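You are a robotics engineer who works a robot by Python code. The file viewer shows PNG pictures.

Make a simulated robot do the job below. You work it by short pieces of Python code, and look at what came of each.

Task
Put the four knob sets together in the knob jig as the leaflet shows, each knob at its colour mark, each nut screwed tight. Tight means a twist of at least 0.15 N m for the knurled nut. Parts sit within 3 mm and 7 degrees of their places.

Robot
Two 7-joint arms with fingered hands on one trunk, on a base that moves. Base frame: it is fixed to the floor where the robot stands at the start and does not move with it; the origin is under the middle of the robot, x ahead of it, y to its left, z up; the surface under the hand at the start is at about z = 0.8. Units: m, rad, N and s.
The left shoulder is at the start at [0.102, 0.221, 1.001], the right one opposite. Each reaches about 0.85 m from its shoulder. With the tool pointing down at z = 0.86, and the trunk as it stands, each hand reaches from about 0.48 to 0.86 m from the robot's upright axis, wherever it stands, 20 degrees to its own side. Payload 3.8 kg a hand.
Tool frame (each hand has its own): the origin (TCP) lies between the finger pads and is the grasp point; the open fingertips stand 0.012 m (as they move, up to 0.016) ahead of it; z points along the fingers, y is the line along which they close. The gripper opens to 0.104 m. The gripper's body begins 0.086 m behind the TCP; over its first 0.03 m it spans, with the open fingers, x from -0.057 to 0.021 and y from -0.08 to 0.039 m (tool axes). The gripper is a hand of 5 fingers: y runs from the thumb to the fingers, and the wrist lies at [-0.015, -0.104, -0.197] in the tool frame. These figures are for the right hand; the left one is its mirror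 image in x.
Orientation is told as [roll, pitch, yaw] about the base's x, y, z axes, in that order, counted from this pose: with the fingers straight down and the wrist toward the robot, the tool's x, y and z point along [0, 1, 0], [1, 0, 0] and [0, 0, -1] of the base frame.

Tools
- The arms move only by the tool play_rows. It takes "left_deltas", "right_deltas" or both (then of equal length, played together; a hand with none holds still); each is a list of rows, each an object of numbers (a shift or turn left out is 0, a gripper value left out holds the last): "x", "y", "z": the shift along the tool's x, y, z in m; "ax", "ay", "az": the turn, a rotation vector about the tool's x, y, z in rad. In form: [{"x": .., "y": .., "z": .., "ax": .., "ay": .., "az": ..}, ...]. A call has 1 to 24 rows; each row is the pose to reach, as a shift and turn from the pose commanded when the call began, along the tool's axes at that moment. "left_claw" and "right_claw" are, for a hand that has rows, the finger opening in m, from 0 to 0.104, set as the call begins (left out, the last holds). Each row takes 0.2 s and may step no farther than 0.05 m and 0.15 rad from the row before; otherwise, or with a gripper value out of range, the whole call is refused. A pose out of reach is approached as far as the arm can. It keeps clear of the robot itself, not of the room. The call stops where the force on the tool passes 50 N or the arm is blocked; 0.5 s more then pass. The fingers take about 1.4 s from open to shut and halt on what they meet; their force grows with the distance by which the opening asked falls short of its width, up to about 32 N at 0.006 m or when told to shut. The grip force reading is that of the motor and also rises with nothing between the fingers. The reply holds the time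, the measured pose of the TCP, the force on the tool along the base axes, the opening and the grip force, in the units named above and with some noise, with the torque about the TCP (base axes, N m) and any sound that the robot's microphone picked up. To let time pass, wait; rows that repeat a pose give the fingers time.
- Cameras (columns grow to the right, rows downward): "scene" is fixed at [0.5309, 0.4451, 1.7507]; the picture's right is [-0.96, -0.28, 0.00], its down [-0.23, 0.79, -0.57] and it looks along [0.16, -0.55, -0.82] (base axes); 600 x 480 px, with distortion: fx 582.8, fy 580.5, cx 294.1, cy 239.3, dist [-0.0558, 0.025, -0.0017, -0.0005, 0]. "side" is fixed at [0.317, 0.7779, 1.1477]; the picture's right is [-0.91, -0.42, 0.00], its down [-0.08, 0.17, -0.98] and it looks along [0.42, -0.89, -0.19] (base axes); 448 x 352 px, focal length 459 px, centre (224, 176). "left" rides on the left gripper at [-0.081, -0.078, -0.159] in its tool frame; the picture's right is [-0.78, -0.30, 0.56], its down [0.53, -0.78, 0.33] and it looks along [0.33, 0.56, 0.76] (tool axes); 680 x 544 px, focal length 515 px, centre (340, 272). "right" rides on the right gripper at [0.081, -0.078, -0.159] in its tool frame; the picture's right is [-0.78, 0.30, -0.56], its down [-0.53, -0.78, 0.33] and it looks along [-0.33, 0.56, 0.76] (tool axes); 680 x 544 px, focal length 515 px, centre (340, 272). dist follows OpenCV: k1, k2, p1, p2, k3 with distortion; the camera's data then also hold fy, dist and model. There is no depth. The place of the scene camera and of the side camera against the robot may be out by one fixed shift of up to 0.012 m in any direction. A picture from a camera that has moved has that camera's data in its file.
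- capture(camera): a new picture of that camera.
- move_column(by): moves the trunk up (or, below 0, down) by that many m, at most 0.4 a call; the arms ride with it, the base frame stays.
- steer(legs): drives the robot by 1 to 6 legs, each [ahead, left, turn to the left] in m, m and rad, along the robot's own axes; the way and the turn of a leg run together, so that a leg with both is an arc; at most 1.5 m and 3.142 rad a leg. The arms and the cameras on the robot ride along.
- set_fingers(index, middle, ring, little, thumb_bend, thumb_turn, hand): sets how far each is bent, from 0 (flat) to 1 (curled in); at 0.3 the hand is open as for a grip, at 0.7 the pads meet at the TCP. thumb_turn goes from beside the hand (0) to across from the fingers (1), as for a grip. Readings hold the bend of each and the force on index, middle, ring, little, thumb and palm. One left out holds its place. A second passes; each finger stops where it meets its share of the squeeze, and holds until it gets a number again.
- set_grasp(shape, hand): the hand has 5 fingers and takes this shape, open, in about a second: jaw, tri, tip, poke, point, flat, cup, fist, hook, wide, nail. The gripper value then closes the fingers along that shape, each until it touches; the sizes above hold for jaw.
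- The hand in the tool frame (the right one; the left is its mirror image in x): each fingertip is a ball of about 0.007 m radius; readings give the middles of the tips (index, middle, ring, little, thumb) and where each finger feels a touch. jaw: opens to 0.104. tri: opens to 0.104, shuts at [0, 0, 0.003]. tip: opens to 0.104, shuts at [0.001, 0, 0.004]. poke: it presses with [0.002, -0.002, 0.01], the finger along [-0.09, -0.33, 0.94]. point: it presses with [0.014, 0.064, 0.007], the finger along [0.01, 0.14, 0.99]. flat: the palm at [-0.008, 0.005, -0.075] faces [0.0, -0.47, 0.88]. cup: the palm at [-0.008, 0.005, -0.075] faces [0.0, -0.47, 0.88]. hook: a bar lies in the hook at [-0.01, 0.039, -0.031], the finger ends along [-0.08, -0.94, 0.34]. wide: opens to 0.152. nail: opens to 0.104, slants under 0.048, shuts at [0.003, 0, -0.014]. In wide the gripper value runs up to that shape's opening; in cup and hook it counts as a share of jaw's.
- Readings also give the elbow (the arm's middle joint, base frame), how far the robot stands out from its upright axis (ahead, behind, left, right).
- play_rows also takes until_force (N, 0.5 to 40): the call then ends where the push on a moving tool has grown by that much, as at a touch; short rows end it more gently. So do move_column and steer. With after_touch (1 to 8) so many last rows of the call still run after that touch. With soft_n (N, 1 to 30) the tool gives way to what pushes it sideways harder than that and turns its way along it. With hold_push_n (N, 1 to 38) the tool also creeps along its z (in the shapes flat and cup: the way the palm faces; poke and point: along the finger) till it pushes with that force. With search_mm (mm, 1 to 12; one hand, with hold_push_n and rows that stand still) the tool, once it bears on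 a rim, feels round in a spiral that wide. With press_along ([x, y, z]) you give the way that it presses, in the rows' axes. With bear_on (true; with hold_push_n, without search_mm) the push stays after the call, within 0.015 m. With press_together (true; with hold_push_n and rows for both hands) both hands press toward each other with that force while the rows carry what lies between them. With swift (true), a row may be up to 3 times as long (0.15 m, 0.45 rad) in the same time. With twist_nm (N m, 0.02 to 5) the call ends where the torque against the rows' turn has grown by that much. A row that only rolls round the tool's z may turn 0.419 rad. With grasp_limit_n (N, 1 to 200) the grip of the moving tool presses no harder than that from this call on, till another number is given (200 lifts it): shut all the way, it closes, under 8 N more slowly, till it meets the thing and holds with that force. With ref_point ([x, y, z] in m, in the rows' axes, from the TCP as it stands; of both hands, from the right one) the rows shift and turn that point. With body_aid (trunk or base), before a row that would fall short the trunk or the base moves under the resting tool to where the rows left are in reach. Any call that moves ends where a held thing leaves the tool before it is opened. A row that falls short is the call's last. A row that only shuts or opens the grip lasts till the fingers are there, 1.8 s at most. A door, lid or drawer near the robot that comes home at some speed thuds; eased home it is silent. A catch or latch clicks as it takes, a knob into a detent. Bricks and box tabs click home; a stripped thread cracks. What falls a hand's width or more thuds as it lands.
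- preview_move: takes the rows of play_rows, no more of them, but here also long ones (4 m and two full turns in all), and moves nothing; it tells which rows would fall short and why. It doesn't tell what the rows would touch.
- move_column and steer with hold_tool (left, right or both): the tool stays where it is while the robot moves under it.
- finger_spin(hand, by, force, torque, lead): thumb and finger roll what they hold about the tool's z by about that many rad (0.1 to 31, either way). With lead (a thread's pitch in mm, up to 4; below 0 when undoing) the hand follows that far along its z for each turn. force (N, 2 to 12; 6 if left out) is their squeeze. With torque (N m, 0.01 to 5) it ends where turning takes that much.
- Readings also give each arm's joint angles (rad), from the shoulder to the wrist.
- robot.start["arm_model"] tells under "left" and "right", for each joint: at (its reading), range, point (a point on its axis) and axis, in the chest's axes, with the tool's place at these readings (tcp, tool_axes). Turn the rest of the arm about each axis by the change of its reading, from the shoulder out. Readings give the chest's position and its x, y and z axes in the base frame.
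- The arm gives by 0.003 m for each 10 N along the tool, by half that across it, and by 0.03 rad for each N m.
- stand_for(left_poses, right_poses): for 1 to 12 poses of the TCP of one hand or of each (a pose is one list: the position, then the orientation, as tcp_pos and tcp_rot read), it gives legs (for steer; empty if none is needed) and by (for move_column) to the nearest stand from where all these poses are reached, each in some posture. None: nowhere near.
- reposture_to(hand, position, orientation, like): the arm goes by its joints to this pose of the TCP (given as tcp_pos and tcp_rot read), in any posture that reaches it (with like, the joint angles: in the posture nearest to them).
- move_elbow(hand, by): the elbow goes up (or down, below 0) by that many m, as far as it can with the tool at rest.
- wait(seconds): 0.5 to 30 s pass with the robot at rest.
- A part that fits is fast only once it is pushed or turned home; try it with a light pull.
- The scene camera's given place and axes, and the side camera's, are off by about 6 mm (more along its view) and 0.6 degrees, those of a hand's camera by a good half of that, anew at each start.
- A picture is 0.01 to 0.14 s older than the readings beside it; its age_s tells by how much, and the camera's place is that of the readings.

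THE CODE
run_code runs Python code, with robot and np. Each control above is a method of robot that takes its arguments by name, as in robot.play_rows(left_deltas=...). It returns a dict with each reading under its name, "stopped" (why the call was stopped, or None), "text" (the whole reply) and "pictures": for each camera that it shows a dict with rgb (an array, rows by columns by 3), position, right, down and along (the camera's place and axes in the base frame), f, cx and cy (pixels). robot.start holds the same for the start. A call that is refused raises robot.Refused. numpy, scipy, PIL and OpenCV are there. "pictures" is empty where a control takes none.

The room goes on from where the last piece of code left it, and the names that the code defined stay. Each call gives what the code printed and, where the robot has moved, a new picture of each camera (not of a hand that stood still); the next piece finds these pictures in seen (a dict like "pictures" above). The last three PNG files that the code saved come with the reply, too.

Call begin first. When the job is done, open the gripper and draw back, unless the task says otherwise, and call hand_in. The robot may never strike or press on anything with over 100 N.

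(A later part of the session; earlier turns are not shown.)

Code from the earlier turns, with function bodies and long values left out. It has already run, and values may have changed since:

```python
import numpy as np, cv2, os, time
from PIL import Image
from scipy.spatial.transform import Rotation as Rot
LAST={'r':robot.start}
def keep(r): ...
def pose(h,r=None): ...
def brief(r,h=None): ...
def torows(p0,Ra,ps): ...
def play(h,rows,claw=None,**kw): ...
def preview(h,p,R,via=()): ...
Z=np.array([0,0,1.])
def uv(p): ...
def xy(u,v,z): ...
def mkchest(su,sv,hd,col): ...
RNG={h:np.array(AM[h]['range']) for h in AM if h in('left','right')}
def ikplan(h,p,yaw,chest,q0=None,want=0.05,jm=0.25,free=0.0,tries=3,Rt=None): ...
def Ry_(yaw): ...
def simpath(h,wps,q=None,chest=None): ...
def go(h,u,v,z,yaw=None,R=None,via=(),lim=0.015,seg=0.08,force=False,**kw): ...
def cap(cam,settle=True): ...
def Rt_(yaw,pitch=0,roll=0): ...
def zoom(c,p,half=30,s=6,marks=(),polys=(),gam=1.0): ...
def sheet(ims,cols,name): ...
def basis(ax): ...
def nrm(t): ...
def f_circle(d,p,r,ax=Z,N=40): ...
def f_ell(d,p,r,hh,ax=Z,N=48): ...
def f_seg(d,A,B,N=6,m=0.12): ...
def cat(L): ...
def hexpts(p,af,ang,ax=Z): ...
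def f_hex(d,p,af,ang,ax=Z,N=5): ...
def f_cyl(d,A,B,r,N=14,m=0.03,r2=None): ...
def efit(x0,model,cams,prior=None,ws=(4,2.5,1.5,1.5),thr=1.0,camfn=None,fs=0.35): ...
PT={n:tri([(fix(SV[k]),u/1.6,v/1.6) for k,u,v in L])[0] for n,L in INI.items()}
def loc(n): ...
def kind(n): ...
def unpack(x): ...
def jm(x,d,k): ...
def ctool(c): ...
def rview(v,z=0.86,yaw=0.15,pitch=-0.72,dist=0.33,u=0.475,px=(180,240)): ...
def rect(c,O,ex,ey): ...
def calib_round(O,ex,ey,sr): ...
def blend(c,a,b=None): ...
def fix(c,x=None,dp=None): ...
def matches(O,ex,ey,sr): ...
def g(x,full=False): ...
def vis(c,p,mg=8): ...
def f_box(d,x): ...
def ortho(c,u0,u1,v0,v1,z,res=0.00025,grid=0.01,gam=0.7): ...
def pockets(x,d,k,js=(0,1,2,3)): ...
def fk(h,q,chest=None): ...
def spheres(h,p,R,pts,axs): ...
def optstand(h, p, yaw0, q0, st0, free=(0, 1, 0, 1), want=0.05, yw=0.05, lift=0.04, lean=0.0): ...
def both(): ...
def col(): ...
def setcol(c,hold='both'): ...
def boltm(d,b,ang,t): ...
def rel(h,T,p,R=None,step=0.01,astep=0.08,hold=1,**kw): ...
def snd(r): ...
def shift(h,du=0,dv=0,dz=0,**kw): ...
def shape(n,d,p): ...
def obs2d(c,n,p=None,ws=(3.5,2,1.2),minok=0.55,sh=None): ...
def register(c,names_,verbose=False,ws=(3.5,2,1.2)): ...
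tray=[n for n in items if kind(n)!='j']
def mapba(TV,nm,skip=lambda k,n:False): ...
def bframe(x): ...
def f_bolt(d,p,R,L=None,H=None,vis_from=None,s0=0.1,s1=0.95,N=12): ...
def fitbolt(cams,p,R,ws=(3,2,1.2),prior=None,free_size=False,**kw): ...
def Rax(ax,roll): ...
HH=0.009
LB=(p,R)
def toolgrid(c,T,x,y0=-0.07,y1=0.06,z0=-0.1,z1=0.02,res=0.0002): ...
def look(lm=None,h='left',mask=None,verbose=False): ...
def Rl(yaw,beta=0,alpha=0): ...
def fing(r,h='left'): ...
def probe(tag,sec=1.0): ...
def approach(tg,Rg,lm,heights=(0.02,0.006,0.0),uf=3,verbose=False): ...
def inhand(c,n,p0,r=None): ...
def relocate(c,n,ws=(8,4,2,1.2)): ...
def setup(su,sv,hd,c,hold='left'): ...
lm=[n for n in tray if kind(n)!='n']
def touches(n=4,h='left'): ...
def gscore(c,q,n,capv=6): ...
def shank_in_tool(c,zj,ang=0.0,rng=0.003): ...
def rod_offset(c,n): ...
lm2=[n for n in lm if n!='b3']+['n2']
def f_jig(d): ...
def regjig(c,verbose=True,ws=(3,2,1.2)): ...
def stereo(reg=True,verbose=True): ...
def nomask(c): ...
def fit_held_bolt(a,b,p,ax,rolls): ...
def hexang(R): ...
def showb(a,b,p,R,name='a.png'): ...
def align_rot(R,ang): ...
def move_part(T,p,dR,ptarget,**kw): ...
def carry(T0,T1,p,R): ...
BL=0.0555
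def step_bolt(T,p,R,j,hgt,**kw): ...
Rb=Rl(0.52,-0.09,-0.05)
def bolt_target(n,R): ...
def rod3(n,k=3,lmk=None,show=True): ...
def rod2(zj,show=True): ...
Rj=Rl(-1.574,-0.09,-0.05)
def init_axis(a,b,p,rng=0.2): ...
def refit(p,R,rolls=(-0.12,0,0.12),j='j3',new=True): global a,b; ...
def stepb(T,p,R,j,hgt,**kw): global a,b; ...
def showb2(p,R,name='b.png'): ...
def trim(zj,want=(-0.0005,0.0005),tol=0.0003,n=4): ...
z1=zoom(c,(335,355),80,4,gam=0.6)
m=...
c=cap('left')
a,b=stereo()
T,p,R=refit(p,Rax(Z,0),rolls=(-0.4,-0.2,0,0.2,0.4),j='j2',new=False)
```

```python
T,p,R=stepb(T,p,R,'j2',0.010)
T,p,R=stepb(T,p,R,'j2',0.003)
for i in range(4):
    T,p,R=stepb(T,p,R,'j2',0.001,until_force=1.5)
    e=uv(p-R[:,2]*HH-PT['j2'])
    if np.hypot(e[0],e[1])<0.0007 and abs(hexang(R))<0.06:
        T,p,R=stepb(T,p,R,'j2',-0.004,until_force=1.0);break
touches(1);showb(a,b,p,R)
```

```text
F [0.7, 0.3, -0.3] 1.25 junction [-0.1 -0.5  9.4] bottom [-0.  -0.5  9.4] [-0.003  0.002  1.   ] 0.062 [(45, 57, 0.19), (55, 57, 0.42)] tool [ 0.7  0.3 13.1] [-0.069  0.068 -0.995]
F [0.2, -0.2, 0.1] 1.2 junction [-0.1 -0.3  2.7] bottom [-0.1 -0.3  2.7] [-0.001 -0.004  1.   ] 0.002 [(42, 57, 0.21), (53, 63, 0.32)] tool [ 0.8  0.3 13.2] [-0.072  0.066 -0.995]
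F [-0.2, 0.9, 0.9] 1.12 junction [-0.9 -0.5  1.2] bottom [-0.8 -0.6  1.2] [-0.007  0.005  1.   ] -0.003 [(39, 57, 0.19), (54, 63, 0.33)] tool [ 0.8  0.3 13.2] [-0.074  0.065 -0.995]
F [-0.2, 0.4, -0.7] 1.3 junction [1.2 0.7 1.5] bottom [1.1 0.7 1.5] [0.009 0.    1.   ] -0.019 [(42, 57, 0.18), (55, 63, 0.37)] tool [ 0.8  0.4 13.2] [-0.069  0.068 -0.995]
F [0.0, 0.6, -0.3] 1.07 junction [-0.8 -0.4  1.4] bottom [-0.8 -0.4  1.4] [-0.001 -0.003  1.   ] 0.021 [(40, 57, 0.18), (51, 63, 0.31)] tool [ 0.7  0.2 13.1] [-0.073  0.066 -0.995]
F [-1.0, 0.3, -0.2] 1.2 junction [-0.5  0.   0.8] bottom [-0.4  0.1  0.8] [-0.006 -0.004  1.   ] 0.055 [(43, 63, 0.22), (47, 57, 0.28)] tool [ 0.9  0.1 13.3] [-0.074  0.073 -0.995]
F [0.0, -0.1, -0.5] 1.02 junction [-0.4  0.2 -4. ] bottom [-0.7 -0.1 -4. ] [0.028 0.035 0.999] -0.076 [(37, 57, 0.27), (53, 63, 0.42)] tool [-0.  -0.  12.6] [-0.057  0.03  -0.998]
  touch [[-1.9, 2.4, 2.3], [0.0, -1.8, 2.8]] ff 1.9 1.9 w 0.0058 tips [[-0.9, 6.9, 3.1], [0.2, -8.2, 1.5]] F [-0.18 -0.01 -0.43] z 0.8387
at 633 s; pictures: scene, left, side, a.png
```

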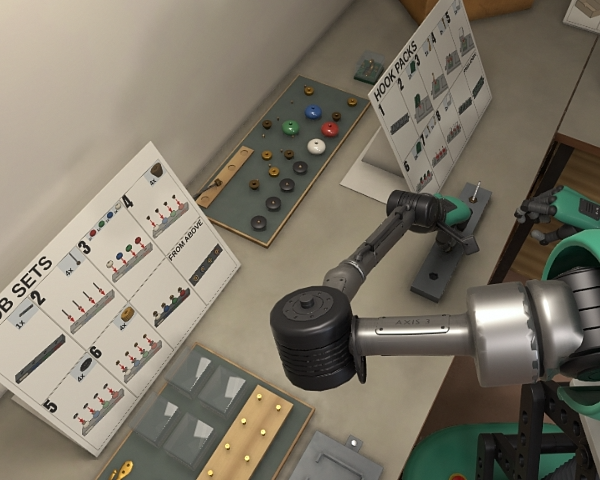

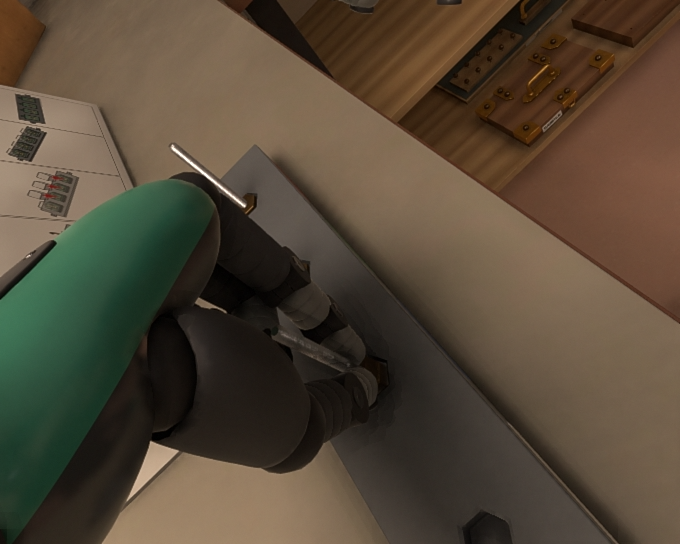

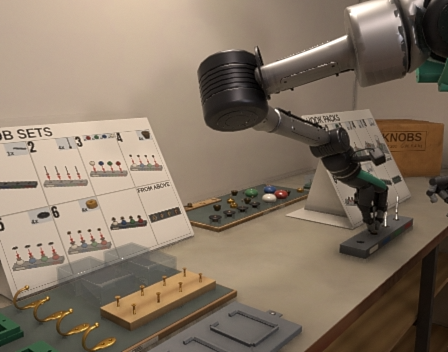

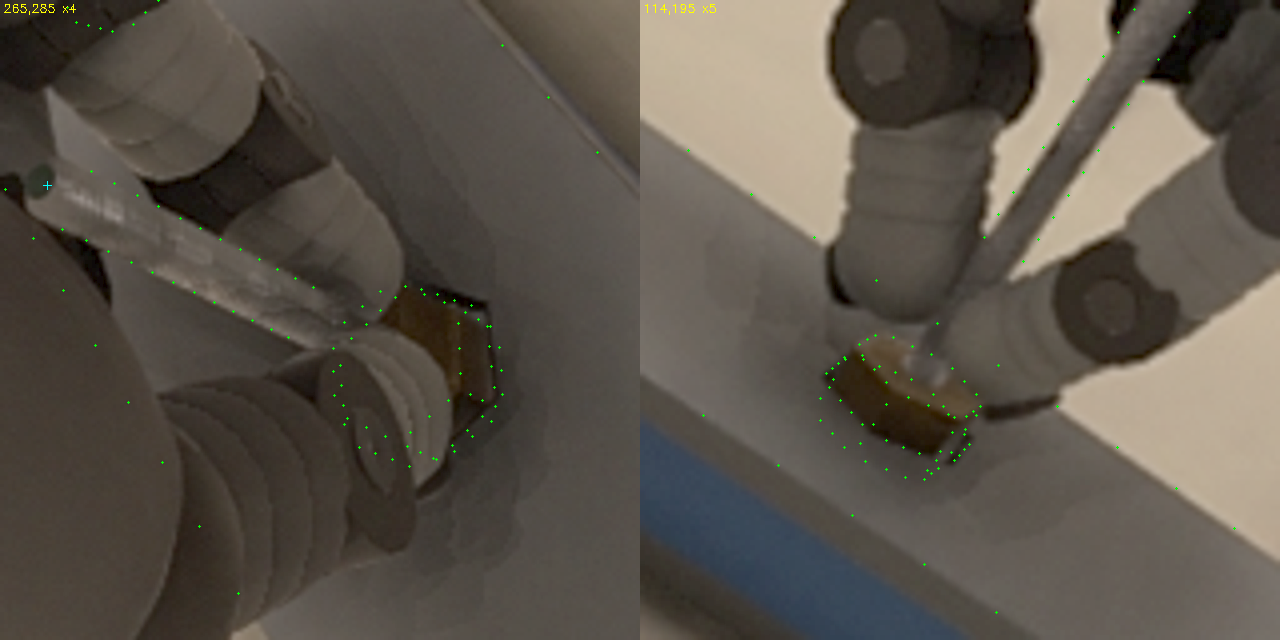

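```python
r=shift('left',dz=-0.004,step=0.001,until_force=1.0);brief(r,'left')
a,b=stereo(verbose=False);p,R=carry(T,fix(a)['T'],p,R);T=fix(a)['T']
print(np.round(uv(p-PT['j2'])*1000-[0,0,HH*1000],1))
r=play('left',[{}]*3,claw=0.02);brief(r,'left');snd(r)
r=shift('left',dz=0.03,step=0.005,until_force=2);brief(r,'left')
r=shift('left',dz=0.04,step=0.008,until_force=2);brief(r,'left')
a,b=stereo(verbose=False)
sc,p,R,info=fit_held_bolt(a,b,PT['j2']+Z*0.0008,Z,[0]);print(round(sc,2),np.round(uv(p-PT['j2'])*1000,1),uv(R[:,2]),round(hexang(R),3),info)
showb2(p,R)
```

```text
left t 634.0 p [0.4307, -0.2311, 0.8356] rot [-0.075, -0.073, -2.099] F [-0.4, -0.2, 1.3] M [0.02, 0.04, -0.01] w 0.0057 gf 3.2 stop None
[-0.6  0.3 -7.9]
left t 636.4 p [0.431, -0.2311, 0.8353] rot [-0.075, -0.073, -2.099] F [-0.7, -0.6, 1.4] M [0.04, 0.01, -0.02] w 0.0185 gf 0.0 stop None
left t 638.1 p [0.4316, -0.2317, 0.865] rot [-0.075, -0.073, -2.099] F [0.2, 0.4, 0.0] M [0.03, -0.02, -0.02] w 0.019 gf 0.0 stop None
left t 640.2 p [0.4302, -0.2319, 0.9051] rot [-0.075, -0.073, -2.099] F [0.2, -1.1, 0.4] M [-0.04, -0.02, 0.0] w 0.019 gf 0.0 stop None
1.16 [-0.4  0.2  0.9] [ 0.0074 -0.0079  0.9999] -0.066 [(42, 57, 0.2), (45, 63, 0.3)]
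at 641 s; pictures: scene, left, side, b.png
```

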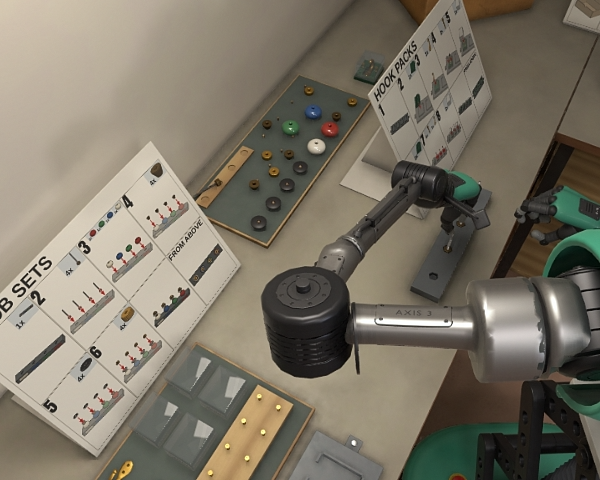

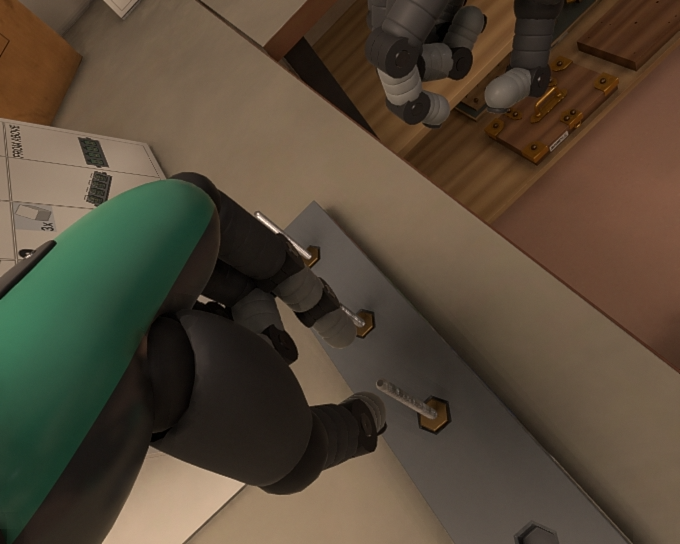

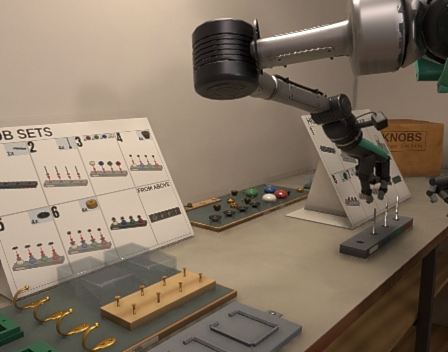

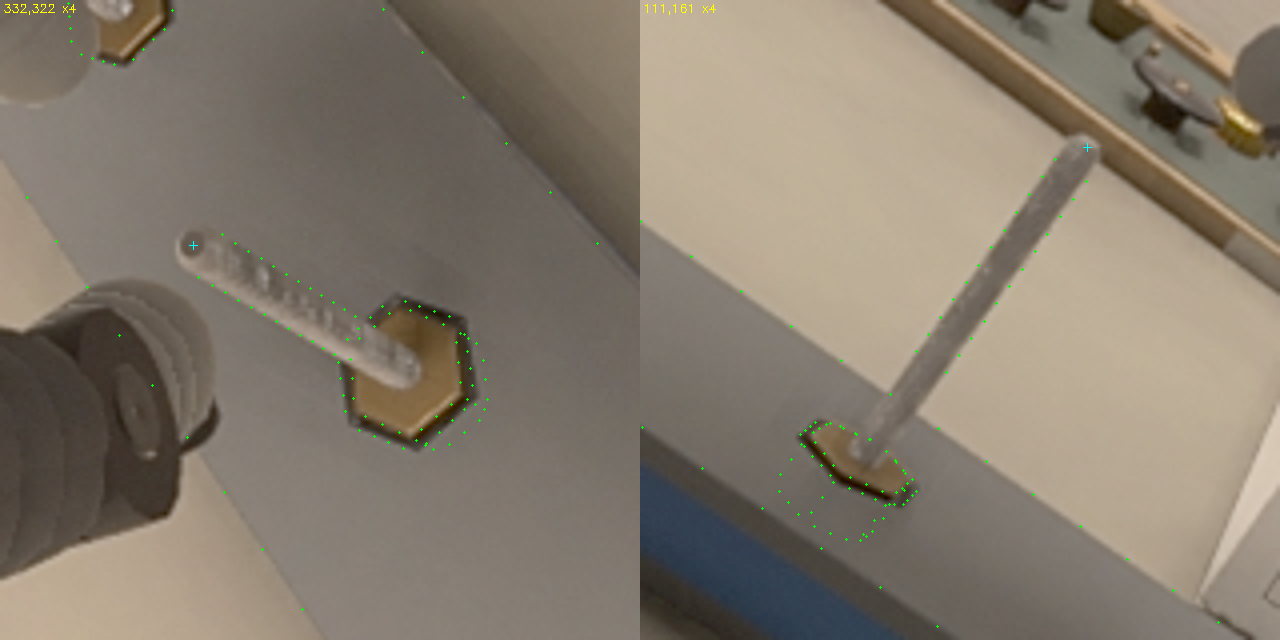

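```python
go('left',0.46,-0.04,0.91,yaw=-1.57,via=[(0.474,-0.11,0.92,-1.7)])
r=keep(robot.set_grasp(shape='nail',hand='left'))
pr,Rr=rview(-0.04,z=0.92,u=0.46,dist=0.3,pitch=-0.85);print(pr,preview('right',xy(*pr),Rr))
ims=[]
for w in (0.03,0.015,0.006,0.0):
    r=play('left',[{}]*3,claw=w);b=cap('right');T=pose('left');tips=np.array(LAST['r']['left_fingertips'])
    print(w,LAST['r']['left_width'],np.round(tips*1000,1).tolist())
    ims.append(zoom(b,T[0]+T[1]@[0,0,-0.02],64,5,gam=0.6,marks=[T[0]]+[T[0]+T[1]@tips[k] for k in (0,4)]))
sheet(ims,2,'a.png');print(RNG['left'])
```

```text
left at [ 0.4606 -0.0384  0.9093] -1.575 {'hook': (0.147, 'lit'), 'knob': (0.349, 'lit'), 'wall': (0.421, 'elbow'), 'table': (0.225, 'wrist')} q [0.304, 1.925, -0.806, 2.501, 0.841, -0.375, 0.679]
[ 0.3489 -0.1215  0.9362] every row is in reach
right fingertips at the last pose, as now bent (base frame): [[0.314, -0.204, 0.963], [0.27, -0.21, 0.966], [0.26, -0.226, 0.969], [0.253, -0.236, 0.972], [0.283, -0.201, 0.93]]
0.03 0.0291 [[-2.5, 22.3, -13.3], [8.9, -4.3, -47.7], [25.1, -7.1, -54.4], [35.8, -8.1, -62.2], [-2.2, -23.1, -15.8]]
0.015 0.0149 [[-3.1, 14.3, -13.9], [8.9, -4.3, -47.7], [25.1, -7.1, -54.4], [37.4, -7.9, -62.3], [-1.5, -15.3, -15.3]]
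0.006 0.0084 [[-3.2, 10.7, -14.7], [8.9, -4.3, -47.7], [25.1, -7.1, -54.4], [36.6, -8.2, -62.5], [-3.2, -11.5, -15.4]]
0.0 0.0001 [[-3.7, 5.0, -13.7], [8.7, -3.8, -53.5], [25.5, -6.6, -59.0], [36.2, -6.6, -66.4], [-1.6, -7.5, -14.6]]
[[-1.1519  2.9671]
 [-0.4014  2.5656]
 [-2.5656  2.5656]
 [ 0.0349  2.5133]
 [-2.8623  2.8623]
 [-2.0071  2.0071]
 [-3.002   3.002 ]]
at 652 s; pictures: scene, left, side, a.png
```

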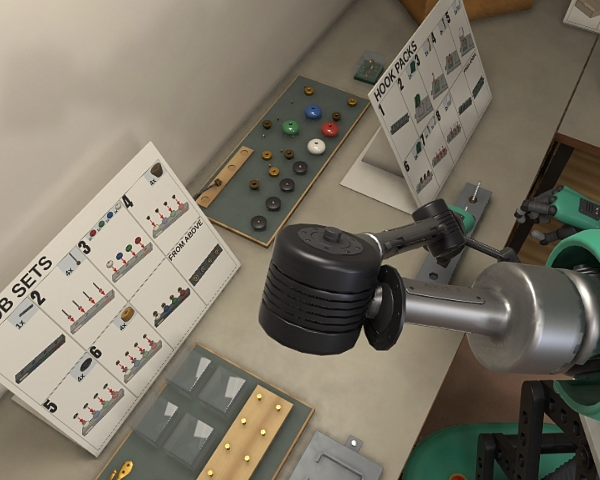

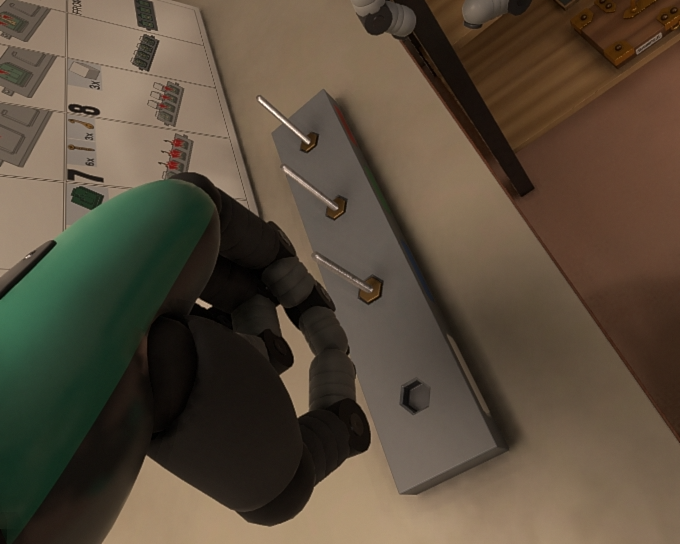

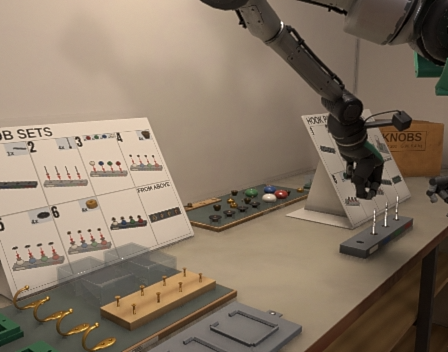

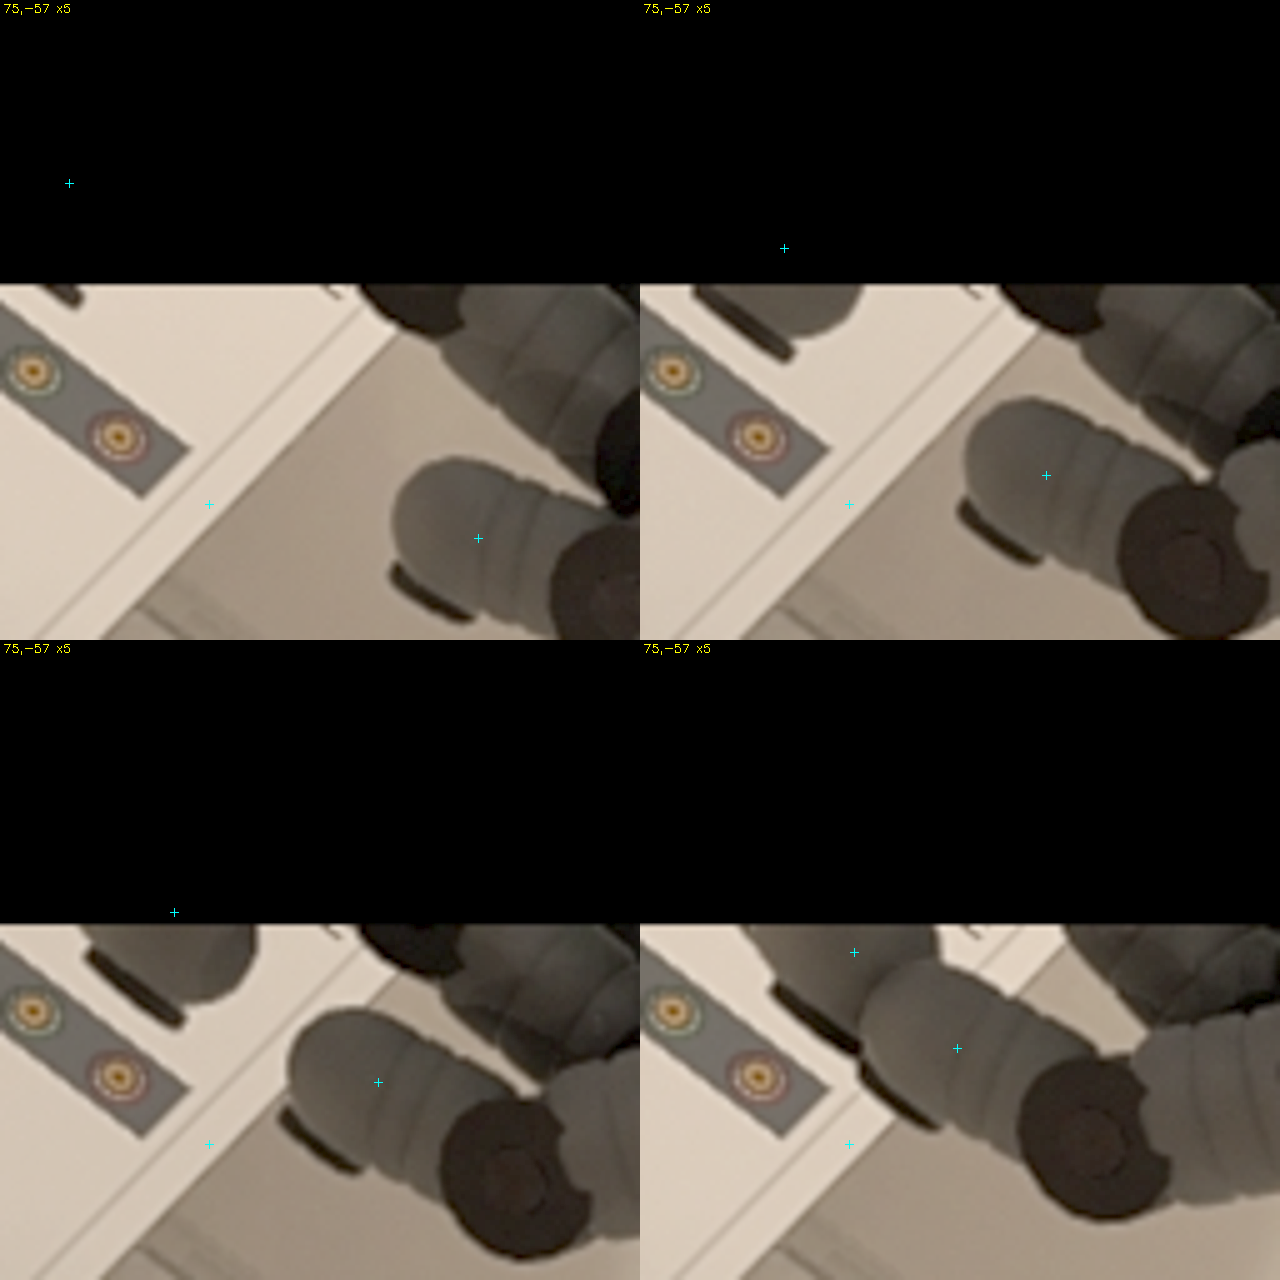

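```python
pr,Rr=rview(-0.05,z=0.935,u=0.46,dist=0.33,pitch=-0.95,px=(200,200));print(pr,preview('right',xy(*pr),Rr))
go('right',*pr,R=Rr)
r=play('left',[{}]*3,claw=0.013);b=cap('right');T=pose('left');print(np.round(np.array(LAST['r']['left_fingertips'])*1000,1).tolist())
def grid_yz(T,x=-0.005):
    return [np.array([T[0]+T[1]@[x,y,z] for y in np.arange(-0.07,0.0701,0.01) for z in np.arange(-0.1,0.0101,0.01)])]
z1=zoom(b,T[0]+T[1]@[0,0.01,-0.04],130,3,gam=0.6,polys=grid_yz(T),marks=[T[0],T[0]+T[1]@[-0.005,0.06,-0.04]])
r=keep(robot.set_grasp(shape='point',hand='left'));b=cap('right');T=pose('left');print(np.round(np.array(LAST['r']['left_fingertips'])*1000,1).tolist())
z2=zoom(b,T[0]+T[1]@[0,0.01,-0.04],130,3,gam=0.6,polys=grid_yz(T,-0.014),marks=[T[0],T[0]+T[1]@[-0.014,0.06,-0.04]])
sheet([z1,z2],2,'a.png')
```

```text
[ 0.3168 -0.1383  0.9152] every row is in reach
right fingertips at the last pose, as now bent (base frame): [[0.276, -0.212, 0.942], [0.232, -0.218, 0.941], [0.222, -0.234, 0.944], [0.215, -0.244, 0.945], [0.248, -0.209, 0.907]]
right at [ 0.314  -0.141   0.9166] 0.153 {'hook': (0.243, 'tip'), 'knob': (0.53, 'tip'), 'wall': (0.68, 'tip'), 'table': (0.052, 'wrist')} q [0.024, 0.62, -0.754, 2.091, 1.951, -0.298, -1.55]
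[[-3.1, 14.4, -14.1], [7.2, -4.6, -46.5], [25.3, -8.2, -56.2], [36.3, -7.9, -61.9], [-3.1, -13.3, -15.6]]
[[-14.6, 63.0, 0.6], [10.2, -7.6, -57.3], [24.5, -9.7, -62.0], [37.2, -9.7, -65.6], [-17.9, 30.9, -27.1]]
at 657 s; pictures: scene, right, left, side, a.png
```

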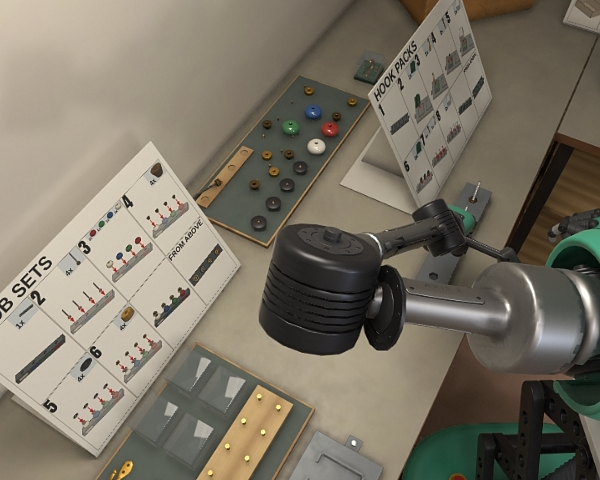

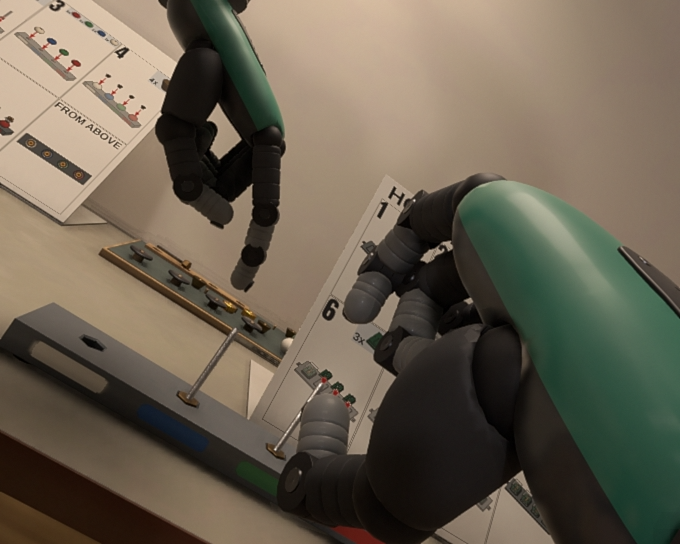

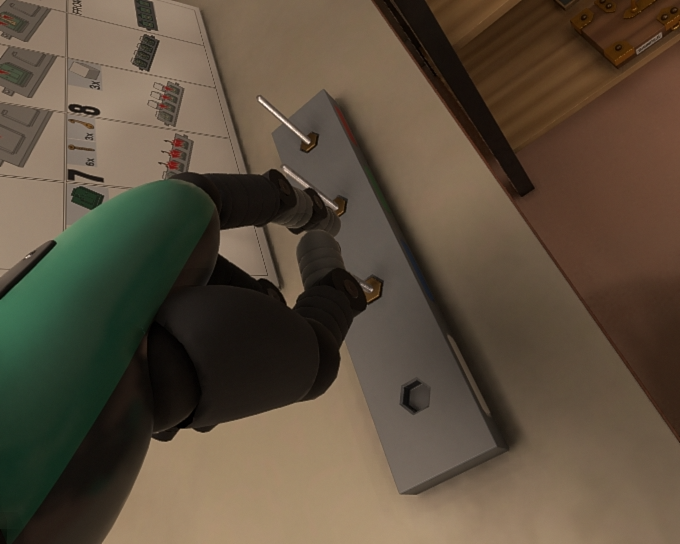

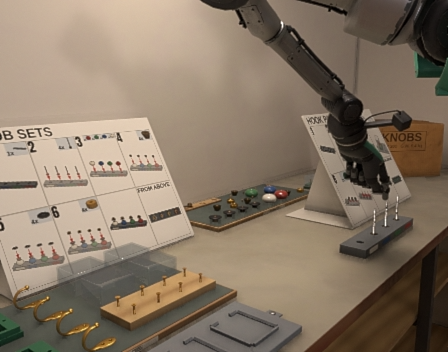

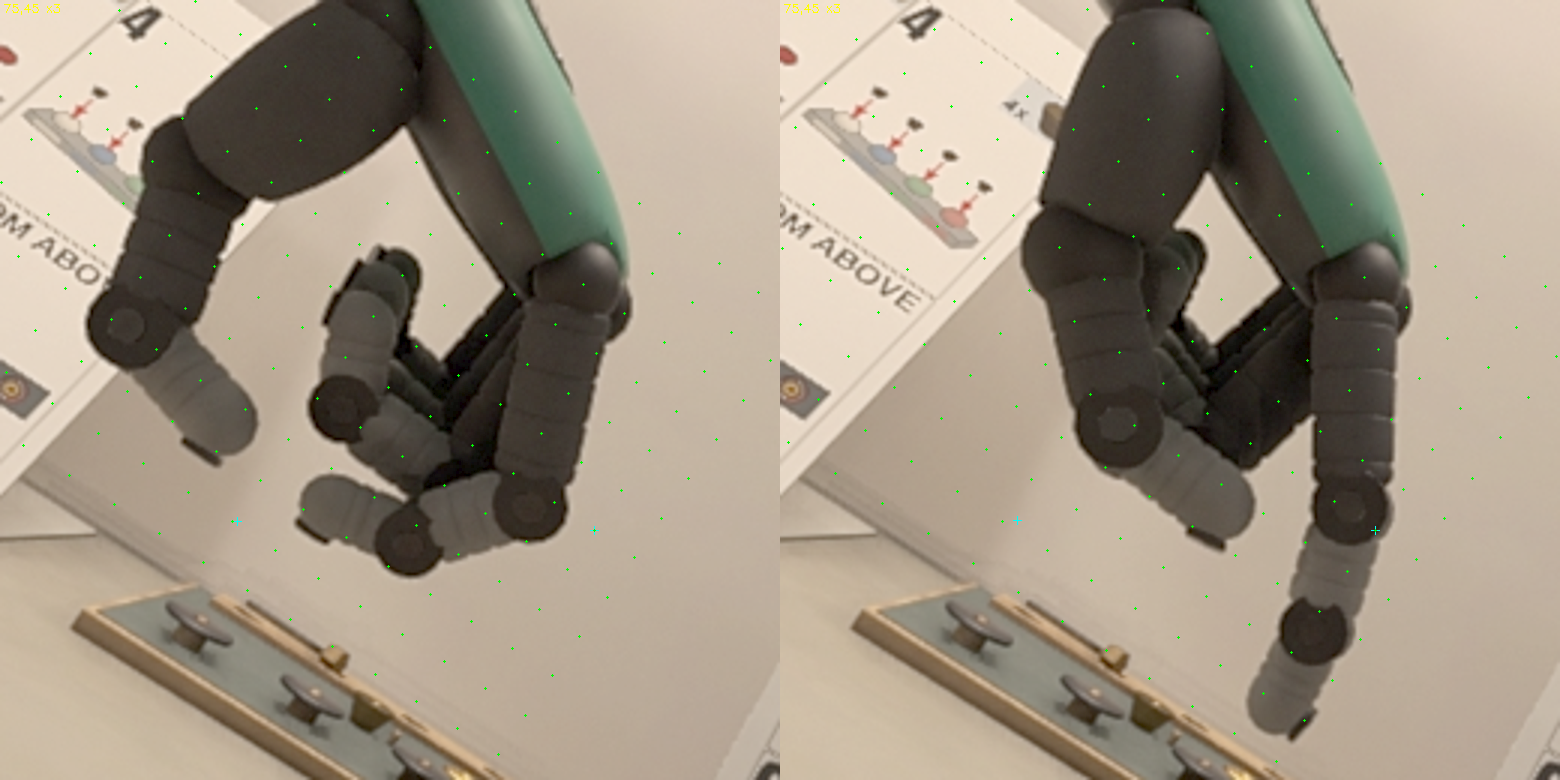

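```python
def Rhor(az,tilt=0):
    z=xy(np.cos(az),np.sin(az),0);x=Z;R=np.array([x,np.cross(z,x),z]).T
    return R@Rot.from_rotvec([0,tilt,0]).as_matrix()
print(np.round(uv(Rl(-1.57,np.pi/2)[:,2]),2),np.round(uv(Rl(-1.57,np.pi/2)[:,0]),2),np.round(uv(Rl(-1.57,-np.pi/2)[:,0]),2))
q_now=np.array(LAST['r']['left_joint angles'])
for sv in (0.2,0.3,0.4):
  for su in (0.0,0.08):
    for cc in (0.1,0.2):
        ch=mkchest(su,sv,-1.03,cc)
        s=ikplan('left',xy(0.474,-0.03,0.90),-1.57,ch,q0=q_now,jm=0.1)
        # simulate the turn
        q=s['q'].copy();p0=xy(0.474,-0.03,0.90)
        q2,w,e=simpath('left',[(xy(0.46,-0.03,0.92),Rhor(0)),(xy(0.484,-0.049,0.85),Rhor(0))],q=q,chest=ch)
        pp,RR,pts,axs=fk('left',q2,ch)
        print(su,sv,cc,np.round(q2,2),round(e,4),'elbow',np.round(uv(pts[3]),3))
```

```text
[ 1.  0. -0.] [0. 0. 1.] [ 0.  0. -1.]
0.0 0.2 0.1 [-1.15  2.57  0.43  2.24 -0.09 -2.01  1.02] 0.0626 elbow [0.479 0.12  1.141]
0.0 0.2 0.2 [ 0.35  0.8  -1.19  1.78 -1.04 -1.41  0.4 ] 0.0 elbow [0.405 0.325 1.013]
0.08 0.2 0.1 [ 0.73  0.85 -1.51  2.26 -0.96 -1.83  0.12] 0.1011 elbow [0.53  0.268 0.928]
0.08 0.2 0.2 [ 0.46  0.69 -1.43  1.82 -1.03 -1.64  0.35] 0.0 elbow [0.474 0.29  1.   ]
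0.0 0.3 0.1 [ 0.96  0.79 -1.45  1.95 -0.7  -1.59  0.2 ] 0.0 elbow [0.464 0.32  0.95 ]
0.0 0.3 0.2 [ 0.66  0.57 -1.37  1.48 -0.88 -1.39  0.4 ] 0.0 elbow [0.397 0.329 1.011]
0.08 0.3 0.1 [ 1.1   0.61 -1.68  1.97 -0.65 -1.85  0.21] 0.0 elbow [0.528 0.263 0.951]
0.08 0.3 0.2 [ 0.76  0.46 -1.59  1.52 -0.79 -1.63  0.4 ] 0.0 elbow [0.462 0.292 1.012]
0.0 0.4 0.1 [ 1.29  0.52 -1.7   1.59 -0.45 -1.56  0.34] 0.0 elbow [0.446 0.317 0.986]
0.0 0.4 0.2 [ 0.92  0.27 -1.56  1.02 -0.68 -1.31  0.51] 0.0 elbow [0.359 0.329 1.034]
0.08 0.4 0.1 [ 1.33  0.35 -1.8   1.61 -0.38 -1.76  0.35] 0.0 elbow [0.496 0.279 0.986]
0.08 0.4 0.2 [ 0.91  0.16 -1.63  1.07 -0.65 -1.47  0.47] 0.0 elbow [0.411 0.313 1.028]
at 657 s; pictures: none, as the robot has not moved
```

```python
go('left',0.72,-0.02,0.91,yaw=-0.3,via=[(0.55,-0.03,0.92,-1.3)])
setcol(0.15)
go('left',0.86,-0.06,0.88,yaw=0.3,via=[(0.80,-0.03,0.90,0.0)])
lm3=['w1','w2','w3','w4','c1','c2','c3','n1','n2','green']
c1=look(lm3,verbose=True)
go('left',0.885,0.0,0.87,yaw=0.0)
c2=look(lm3,verbose=True)
p,R=LB
p,R,info,dh=fitbolt([nomask(c1),nomask(c2)],p,R,ws=(5,3,2,1.2));print(np.round(uv(p),4),np.round(uv(R[:,2]),3),np.round(uv(R[:,0]),3),info)
sheet([zoom(c,p+R[:,2]*0.02,80,4,gam=0.6,polys=[f_bolt(fix(c),p,R)[0]],marks=[p+R[:,2]*BL]) for c in (c1,c2)],2,'a.png')
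```

```text
left at [ 0.7177 -0.0213  0.9085] -0.294 {'hook': (0.093, 'cam'), 'knob': (0.128, 'lit'), 'wall': (0.245, 'lit'), 'table': (0.219, 'wrist')} q [0.525, 1.651, -0.82, 1.967, 0.813, -0.997, 1.421]
col 0.15 None
left at [ 0.86   -0.0596  0.8805] 0.302 {'hook': (0.059, 'wrist'), 'knob': (0.092, 'lit'), 'wall': (0.109, 'idx'), 'table': (0.178, 'elbow')} q [0.89, 1.056, -0.667, 1.23, 0.543, -1.459, 1.354]
reg ['w2', 'w3', 'c1', 'n1', 'n2'] [ 0.4 -0.3 -0.1  0.3 -0.   0.3] [0.2 0.3 0.1 0.2 0.9]
left at [ 0.8833 -0.0006  0.8688] 0.005 {'hook': (0.112, 'cam'), 'knob': (0.035, 'lit'), 'wall': (0.084, 'idx'), 'table': (0.18, 'wrist')} q [0.656, 1.3, -0.604, 1.307, 0.792, -1.115, 1.096]
reg ['w2', 'c1'] [-1.1  0.1  0.3 -0.1  0.1  0. ] [0.1 0.1]
[ 0.955  -0.0383  0.8209] [ 0.394  0.919 -0.016] [ 0.919 -0.394  0.017] [(50, 63, 0.23), (53, 57, 0.24)]
at 667 s; pictures: scene, left, side, a.png
```

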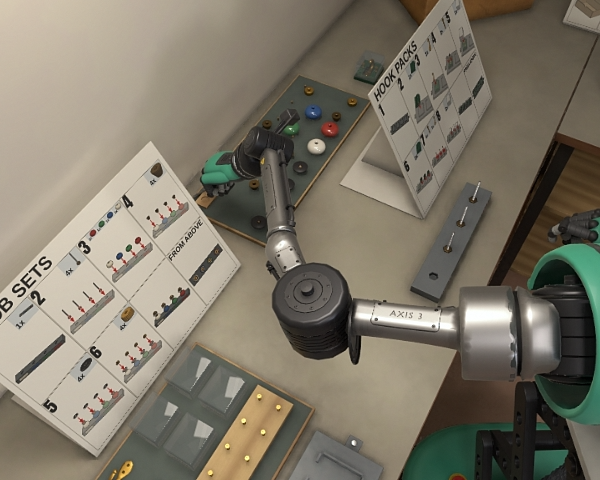

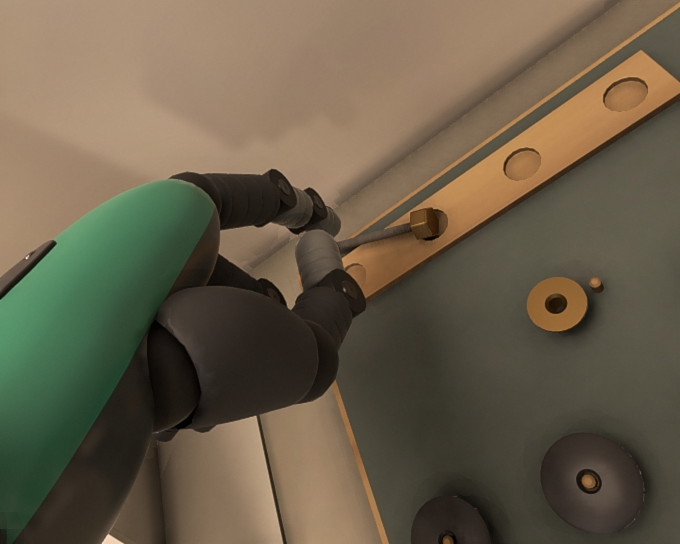

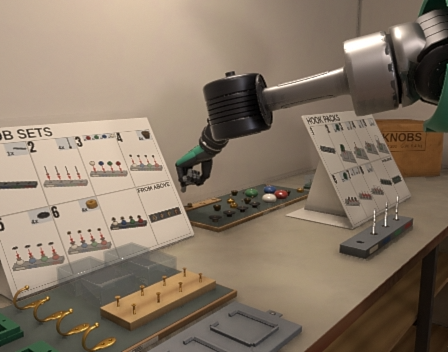

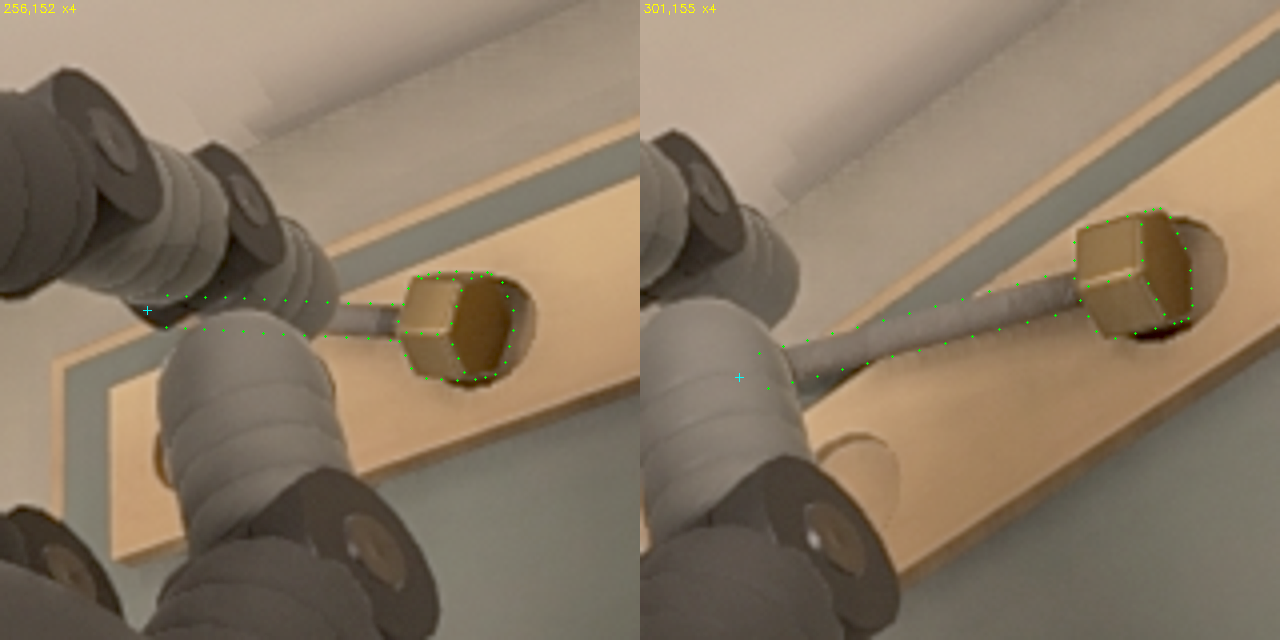

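```python
LB=(p,R)
PB=np.array([-0.0143,0.0635,0.0003]);Rp=Ry_(0.2)
def ball_tcp(u,v,z):return xy(u,v,z)-Rp@PB
t=uv(ball_tcp(0.953,-0.070,0.84));go('left',*t,R=Rp,via=[(t[0],t[1],0.865,Rp)])
c=look(lm3,verbose=True);T=fix(c)['T'];print('ball',uv(T[0]+T[1]@PB))
r=shift('left',dz=-0.011,step=0.003,until_force=1.5)
r=shift('left',dz=-0.007,step=0.0005,until_force=0.8);brief(r,'left')
touches(2)
c=look(lm3,verbose=True);T=fix(c)['T'];print('ball',uv(T[0]+T[1]@PB),'tcp reading ball',uv(pose('left')[0]+pose('left')[1]@PB))
Image.fromarray(zoom(c,T[0]+T[1]@PB,80,4,gam=0.6,polys=[f_bolt(fix(c),p,R)[0]],marks=[T[0]+T[1]@PB])).save('a.png')
```

```text
left at [ 0.8897 -0.0699  0.8397] 0.198 {'hook': (0.074, 'wrist'), 'knob': (0.103, 'lit'), 'wall': (0.079, 'idx'), 'table': (0.152, 'wrist')} q [0.923, 0.944, -0.663, 0.991, 0.496, -1.267, 1.19]
reg ['c1', 'n1', 'n2'] [ 0.1  0.7  0.3 -0.2 -0.   0.4] [0.1 0.2 1. ]
ball [ 0.9545 -0.0705  0.8402]
STOP stopped in row 15 (left hand): the force on the tool changed by as much as was asked; the commanded pose now lies on the row's line, as far along as the tool got
left t 673.9 p [0.845, -0.283, 0.8229] rot [0.005, -0.002, -0.046] F [-0.1, 1.0, 1.6] M [-0.02, -0.05, 0.05] w 0.0 gf 0.0 stop stopped in row 15 (left hand): the force on the tool changed by as much as was asked; the commanded pose now lies on the row's line, as far along as the tool got
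code69:7: RuntimeWarning: Mean of empty slice
  m=np.nanmean(tt,0) if not np.isnan(tt).all() else np.full((2,3),np.nan)
  touch [[-14.1, 63.2, 5.8], [nan, nan, nan]] ff 0.8 0.0 w 0.0959 tips [[-14.6, 63.0, 0.6], [-17.9, 30.9, -27.1]] F [0.11 0.22 0.93] z 0.8227
reg ['c1', 'n1', 'n2'] [-0.2  0.7  0.  -0.4 -0.   0.4] [0.2 0.2 0.3]
ball [ 0.9536 -0.0693  0.8221] tcp reading ball [ 0.9537 -0.0703  0.8223]
at 675 s; pictures: scene, left, side, a.png
```

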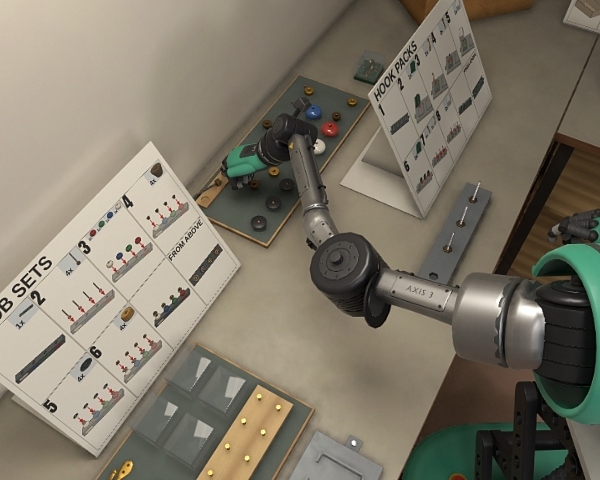

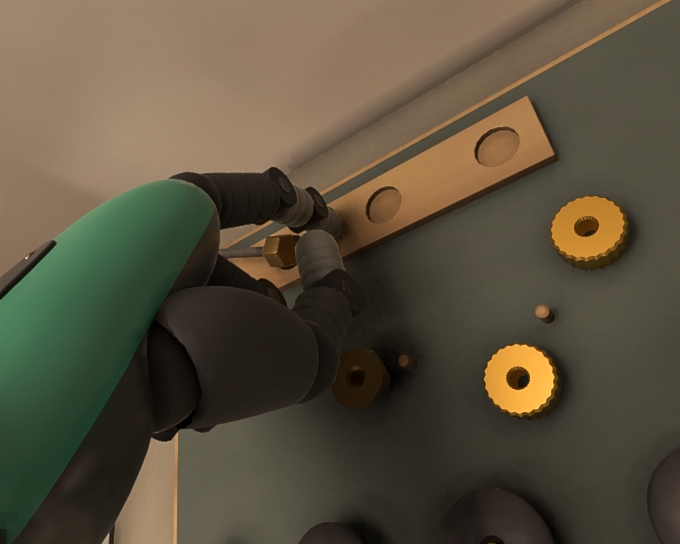

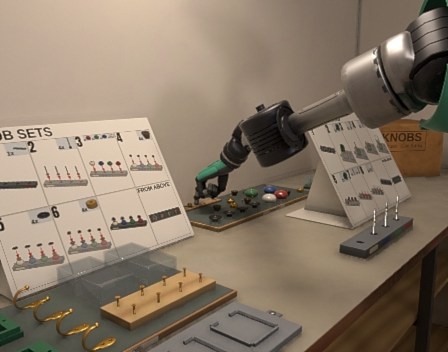

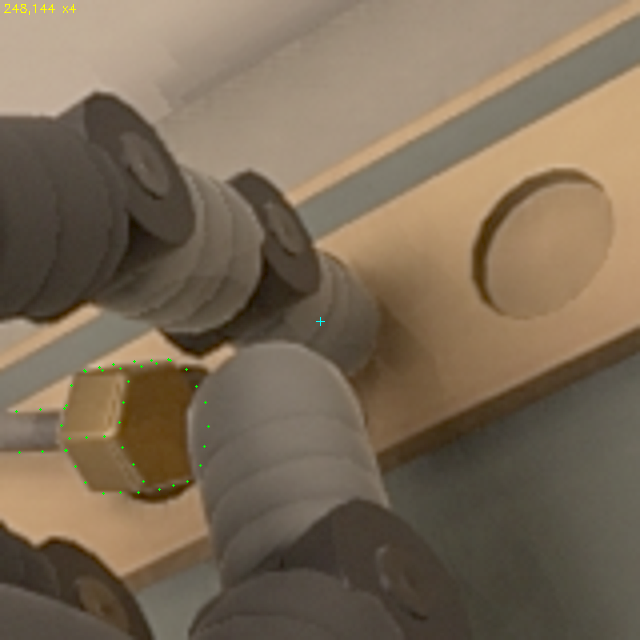

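```python
r=shift('left',dz=0.016,step=0.004)
H0=np.array([0.9527,-0.0446])
def arc(az,rad=0.0369,z=0.8245):return ball_tcp(H0[0]+rad*np.cos(np.radians(az)),H0[1]+rad*np.sin(np.radians(az)),z)
t=uv(arc(46,z=0.840));go('left',*t,R=Rp,lim=0.01)
c=look(lm3,verbose=True);T=fix(c)['T'];print('ball',uv(T[0]+T[1]@PB))
r=rel('left',T,arc(46),Rp,step=0.002,until_force=1.0)
c=look(lm3,verbose=True);T=fix(c)['T'];print('ball',uv(T[0]+T[1]@PB));ims=[zoom(c,xy(0.955,-0.025,0.82),80,4,gam=0.6,polys=[f_bolt(fix(c),p,R)[0]],marks=[T[0]+T[1]@PB])]
if not r['stopped']:
    r=play('left',torows(*T,[(arc(az),Rp) for az in np.arange(48,72.1,2)]),until_force=1.5);brief(r,'left');snd(r)
    c=look(lm3,verbose=True);T=fix(c)['T'];print('ball',uv(T[0]+T[1]@PB));ims.append(zoom(c,xy(0.955,-0.025,0.82),80,4,gam=0.6,polys=[f_bolt(fix(c),p,R)[0]],marks=[T[0]+T[1]@PB]))
sheet(ims,2,'a.png')
```

```text
left at [ 0.9132 -0.0171  0.8422] 0.196 {'hook': (0.131, 'wrist'), 'knob': (0.05, 'lit'), 'wall': (0.054, 'idx'), 'table': (0.154, 'wrist')} q [0.838, 1.044, -0.6, 0.995, 0.569, -1.19, 1.124]
reg ['c1'] [-0.2  0.  -0.   0.   0.  -0. ] [0.]
ball [ 0.9788 -0.0181  0.842 ]
reg ['c1'] [-0.7  0.1 -0.2  0.  -0.  -0.1] [0.]
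ball [ 0.9775 -0.0188  0.8232]
left t 684.2 p [0.8692, -0.228, 0.8244] rot [-0.002, 0.0, -0.048] F [0.1, -0.3, 0.3] M [0.0, 0.0, -0.02] w 0.0962 gf 0.1 stop None
reg ['c1'] [ 0.2  0.7  0.2 -0.   0.  -0. ] [0.]
ball [ 0.9644 -0.0099  0.8246]
at 685 s; pictures: scene, left, side, a.png
```

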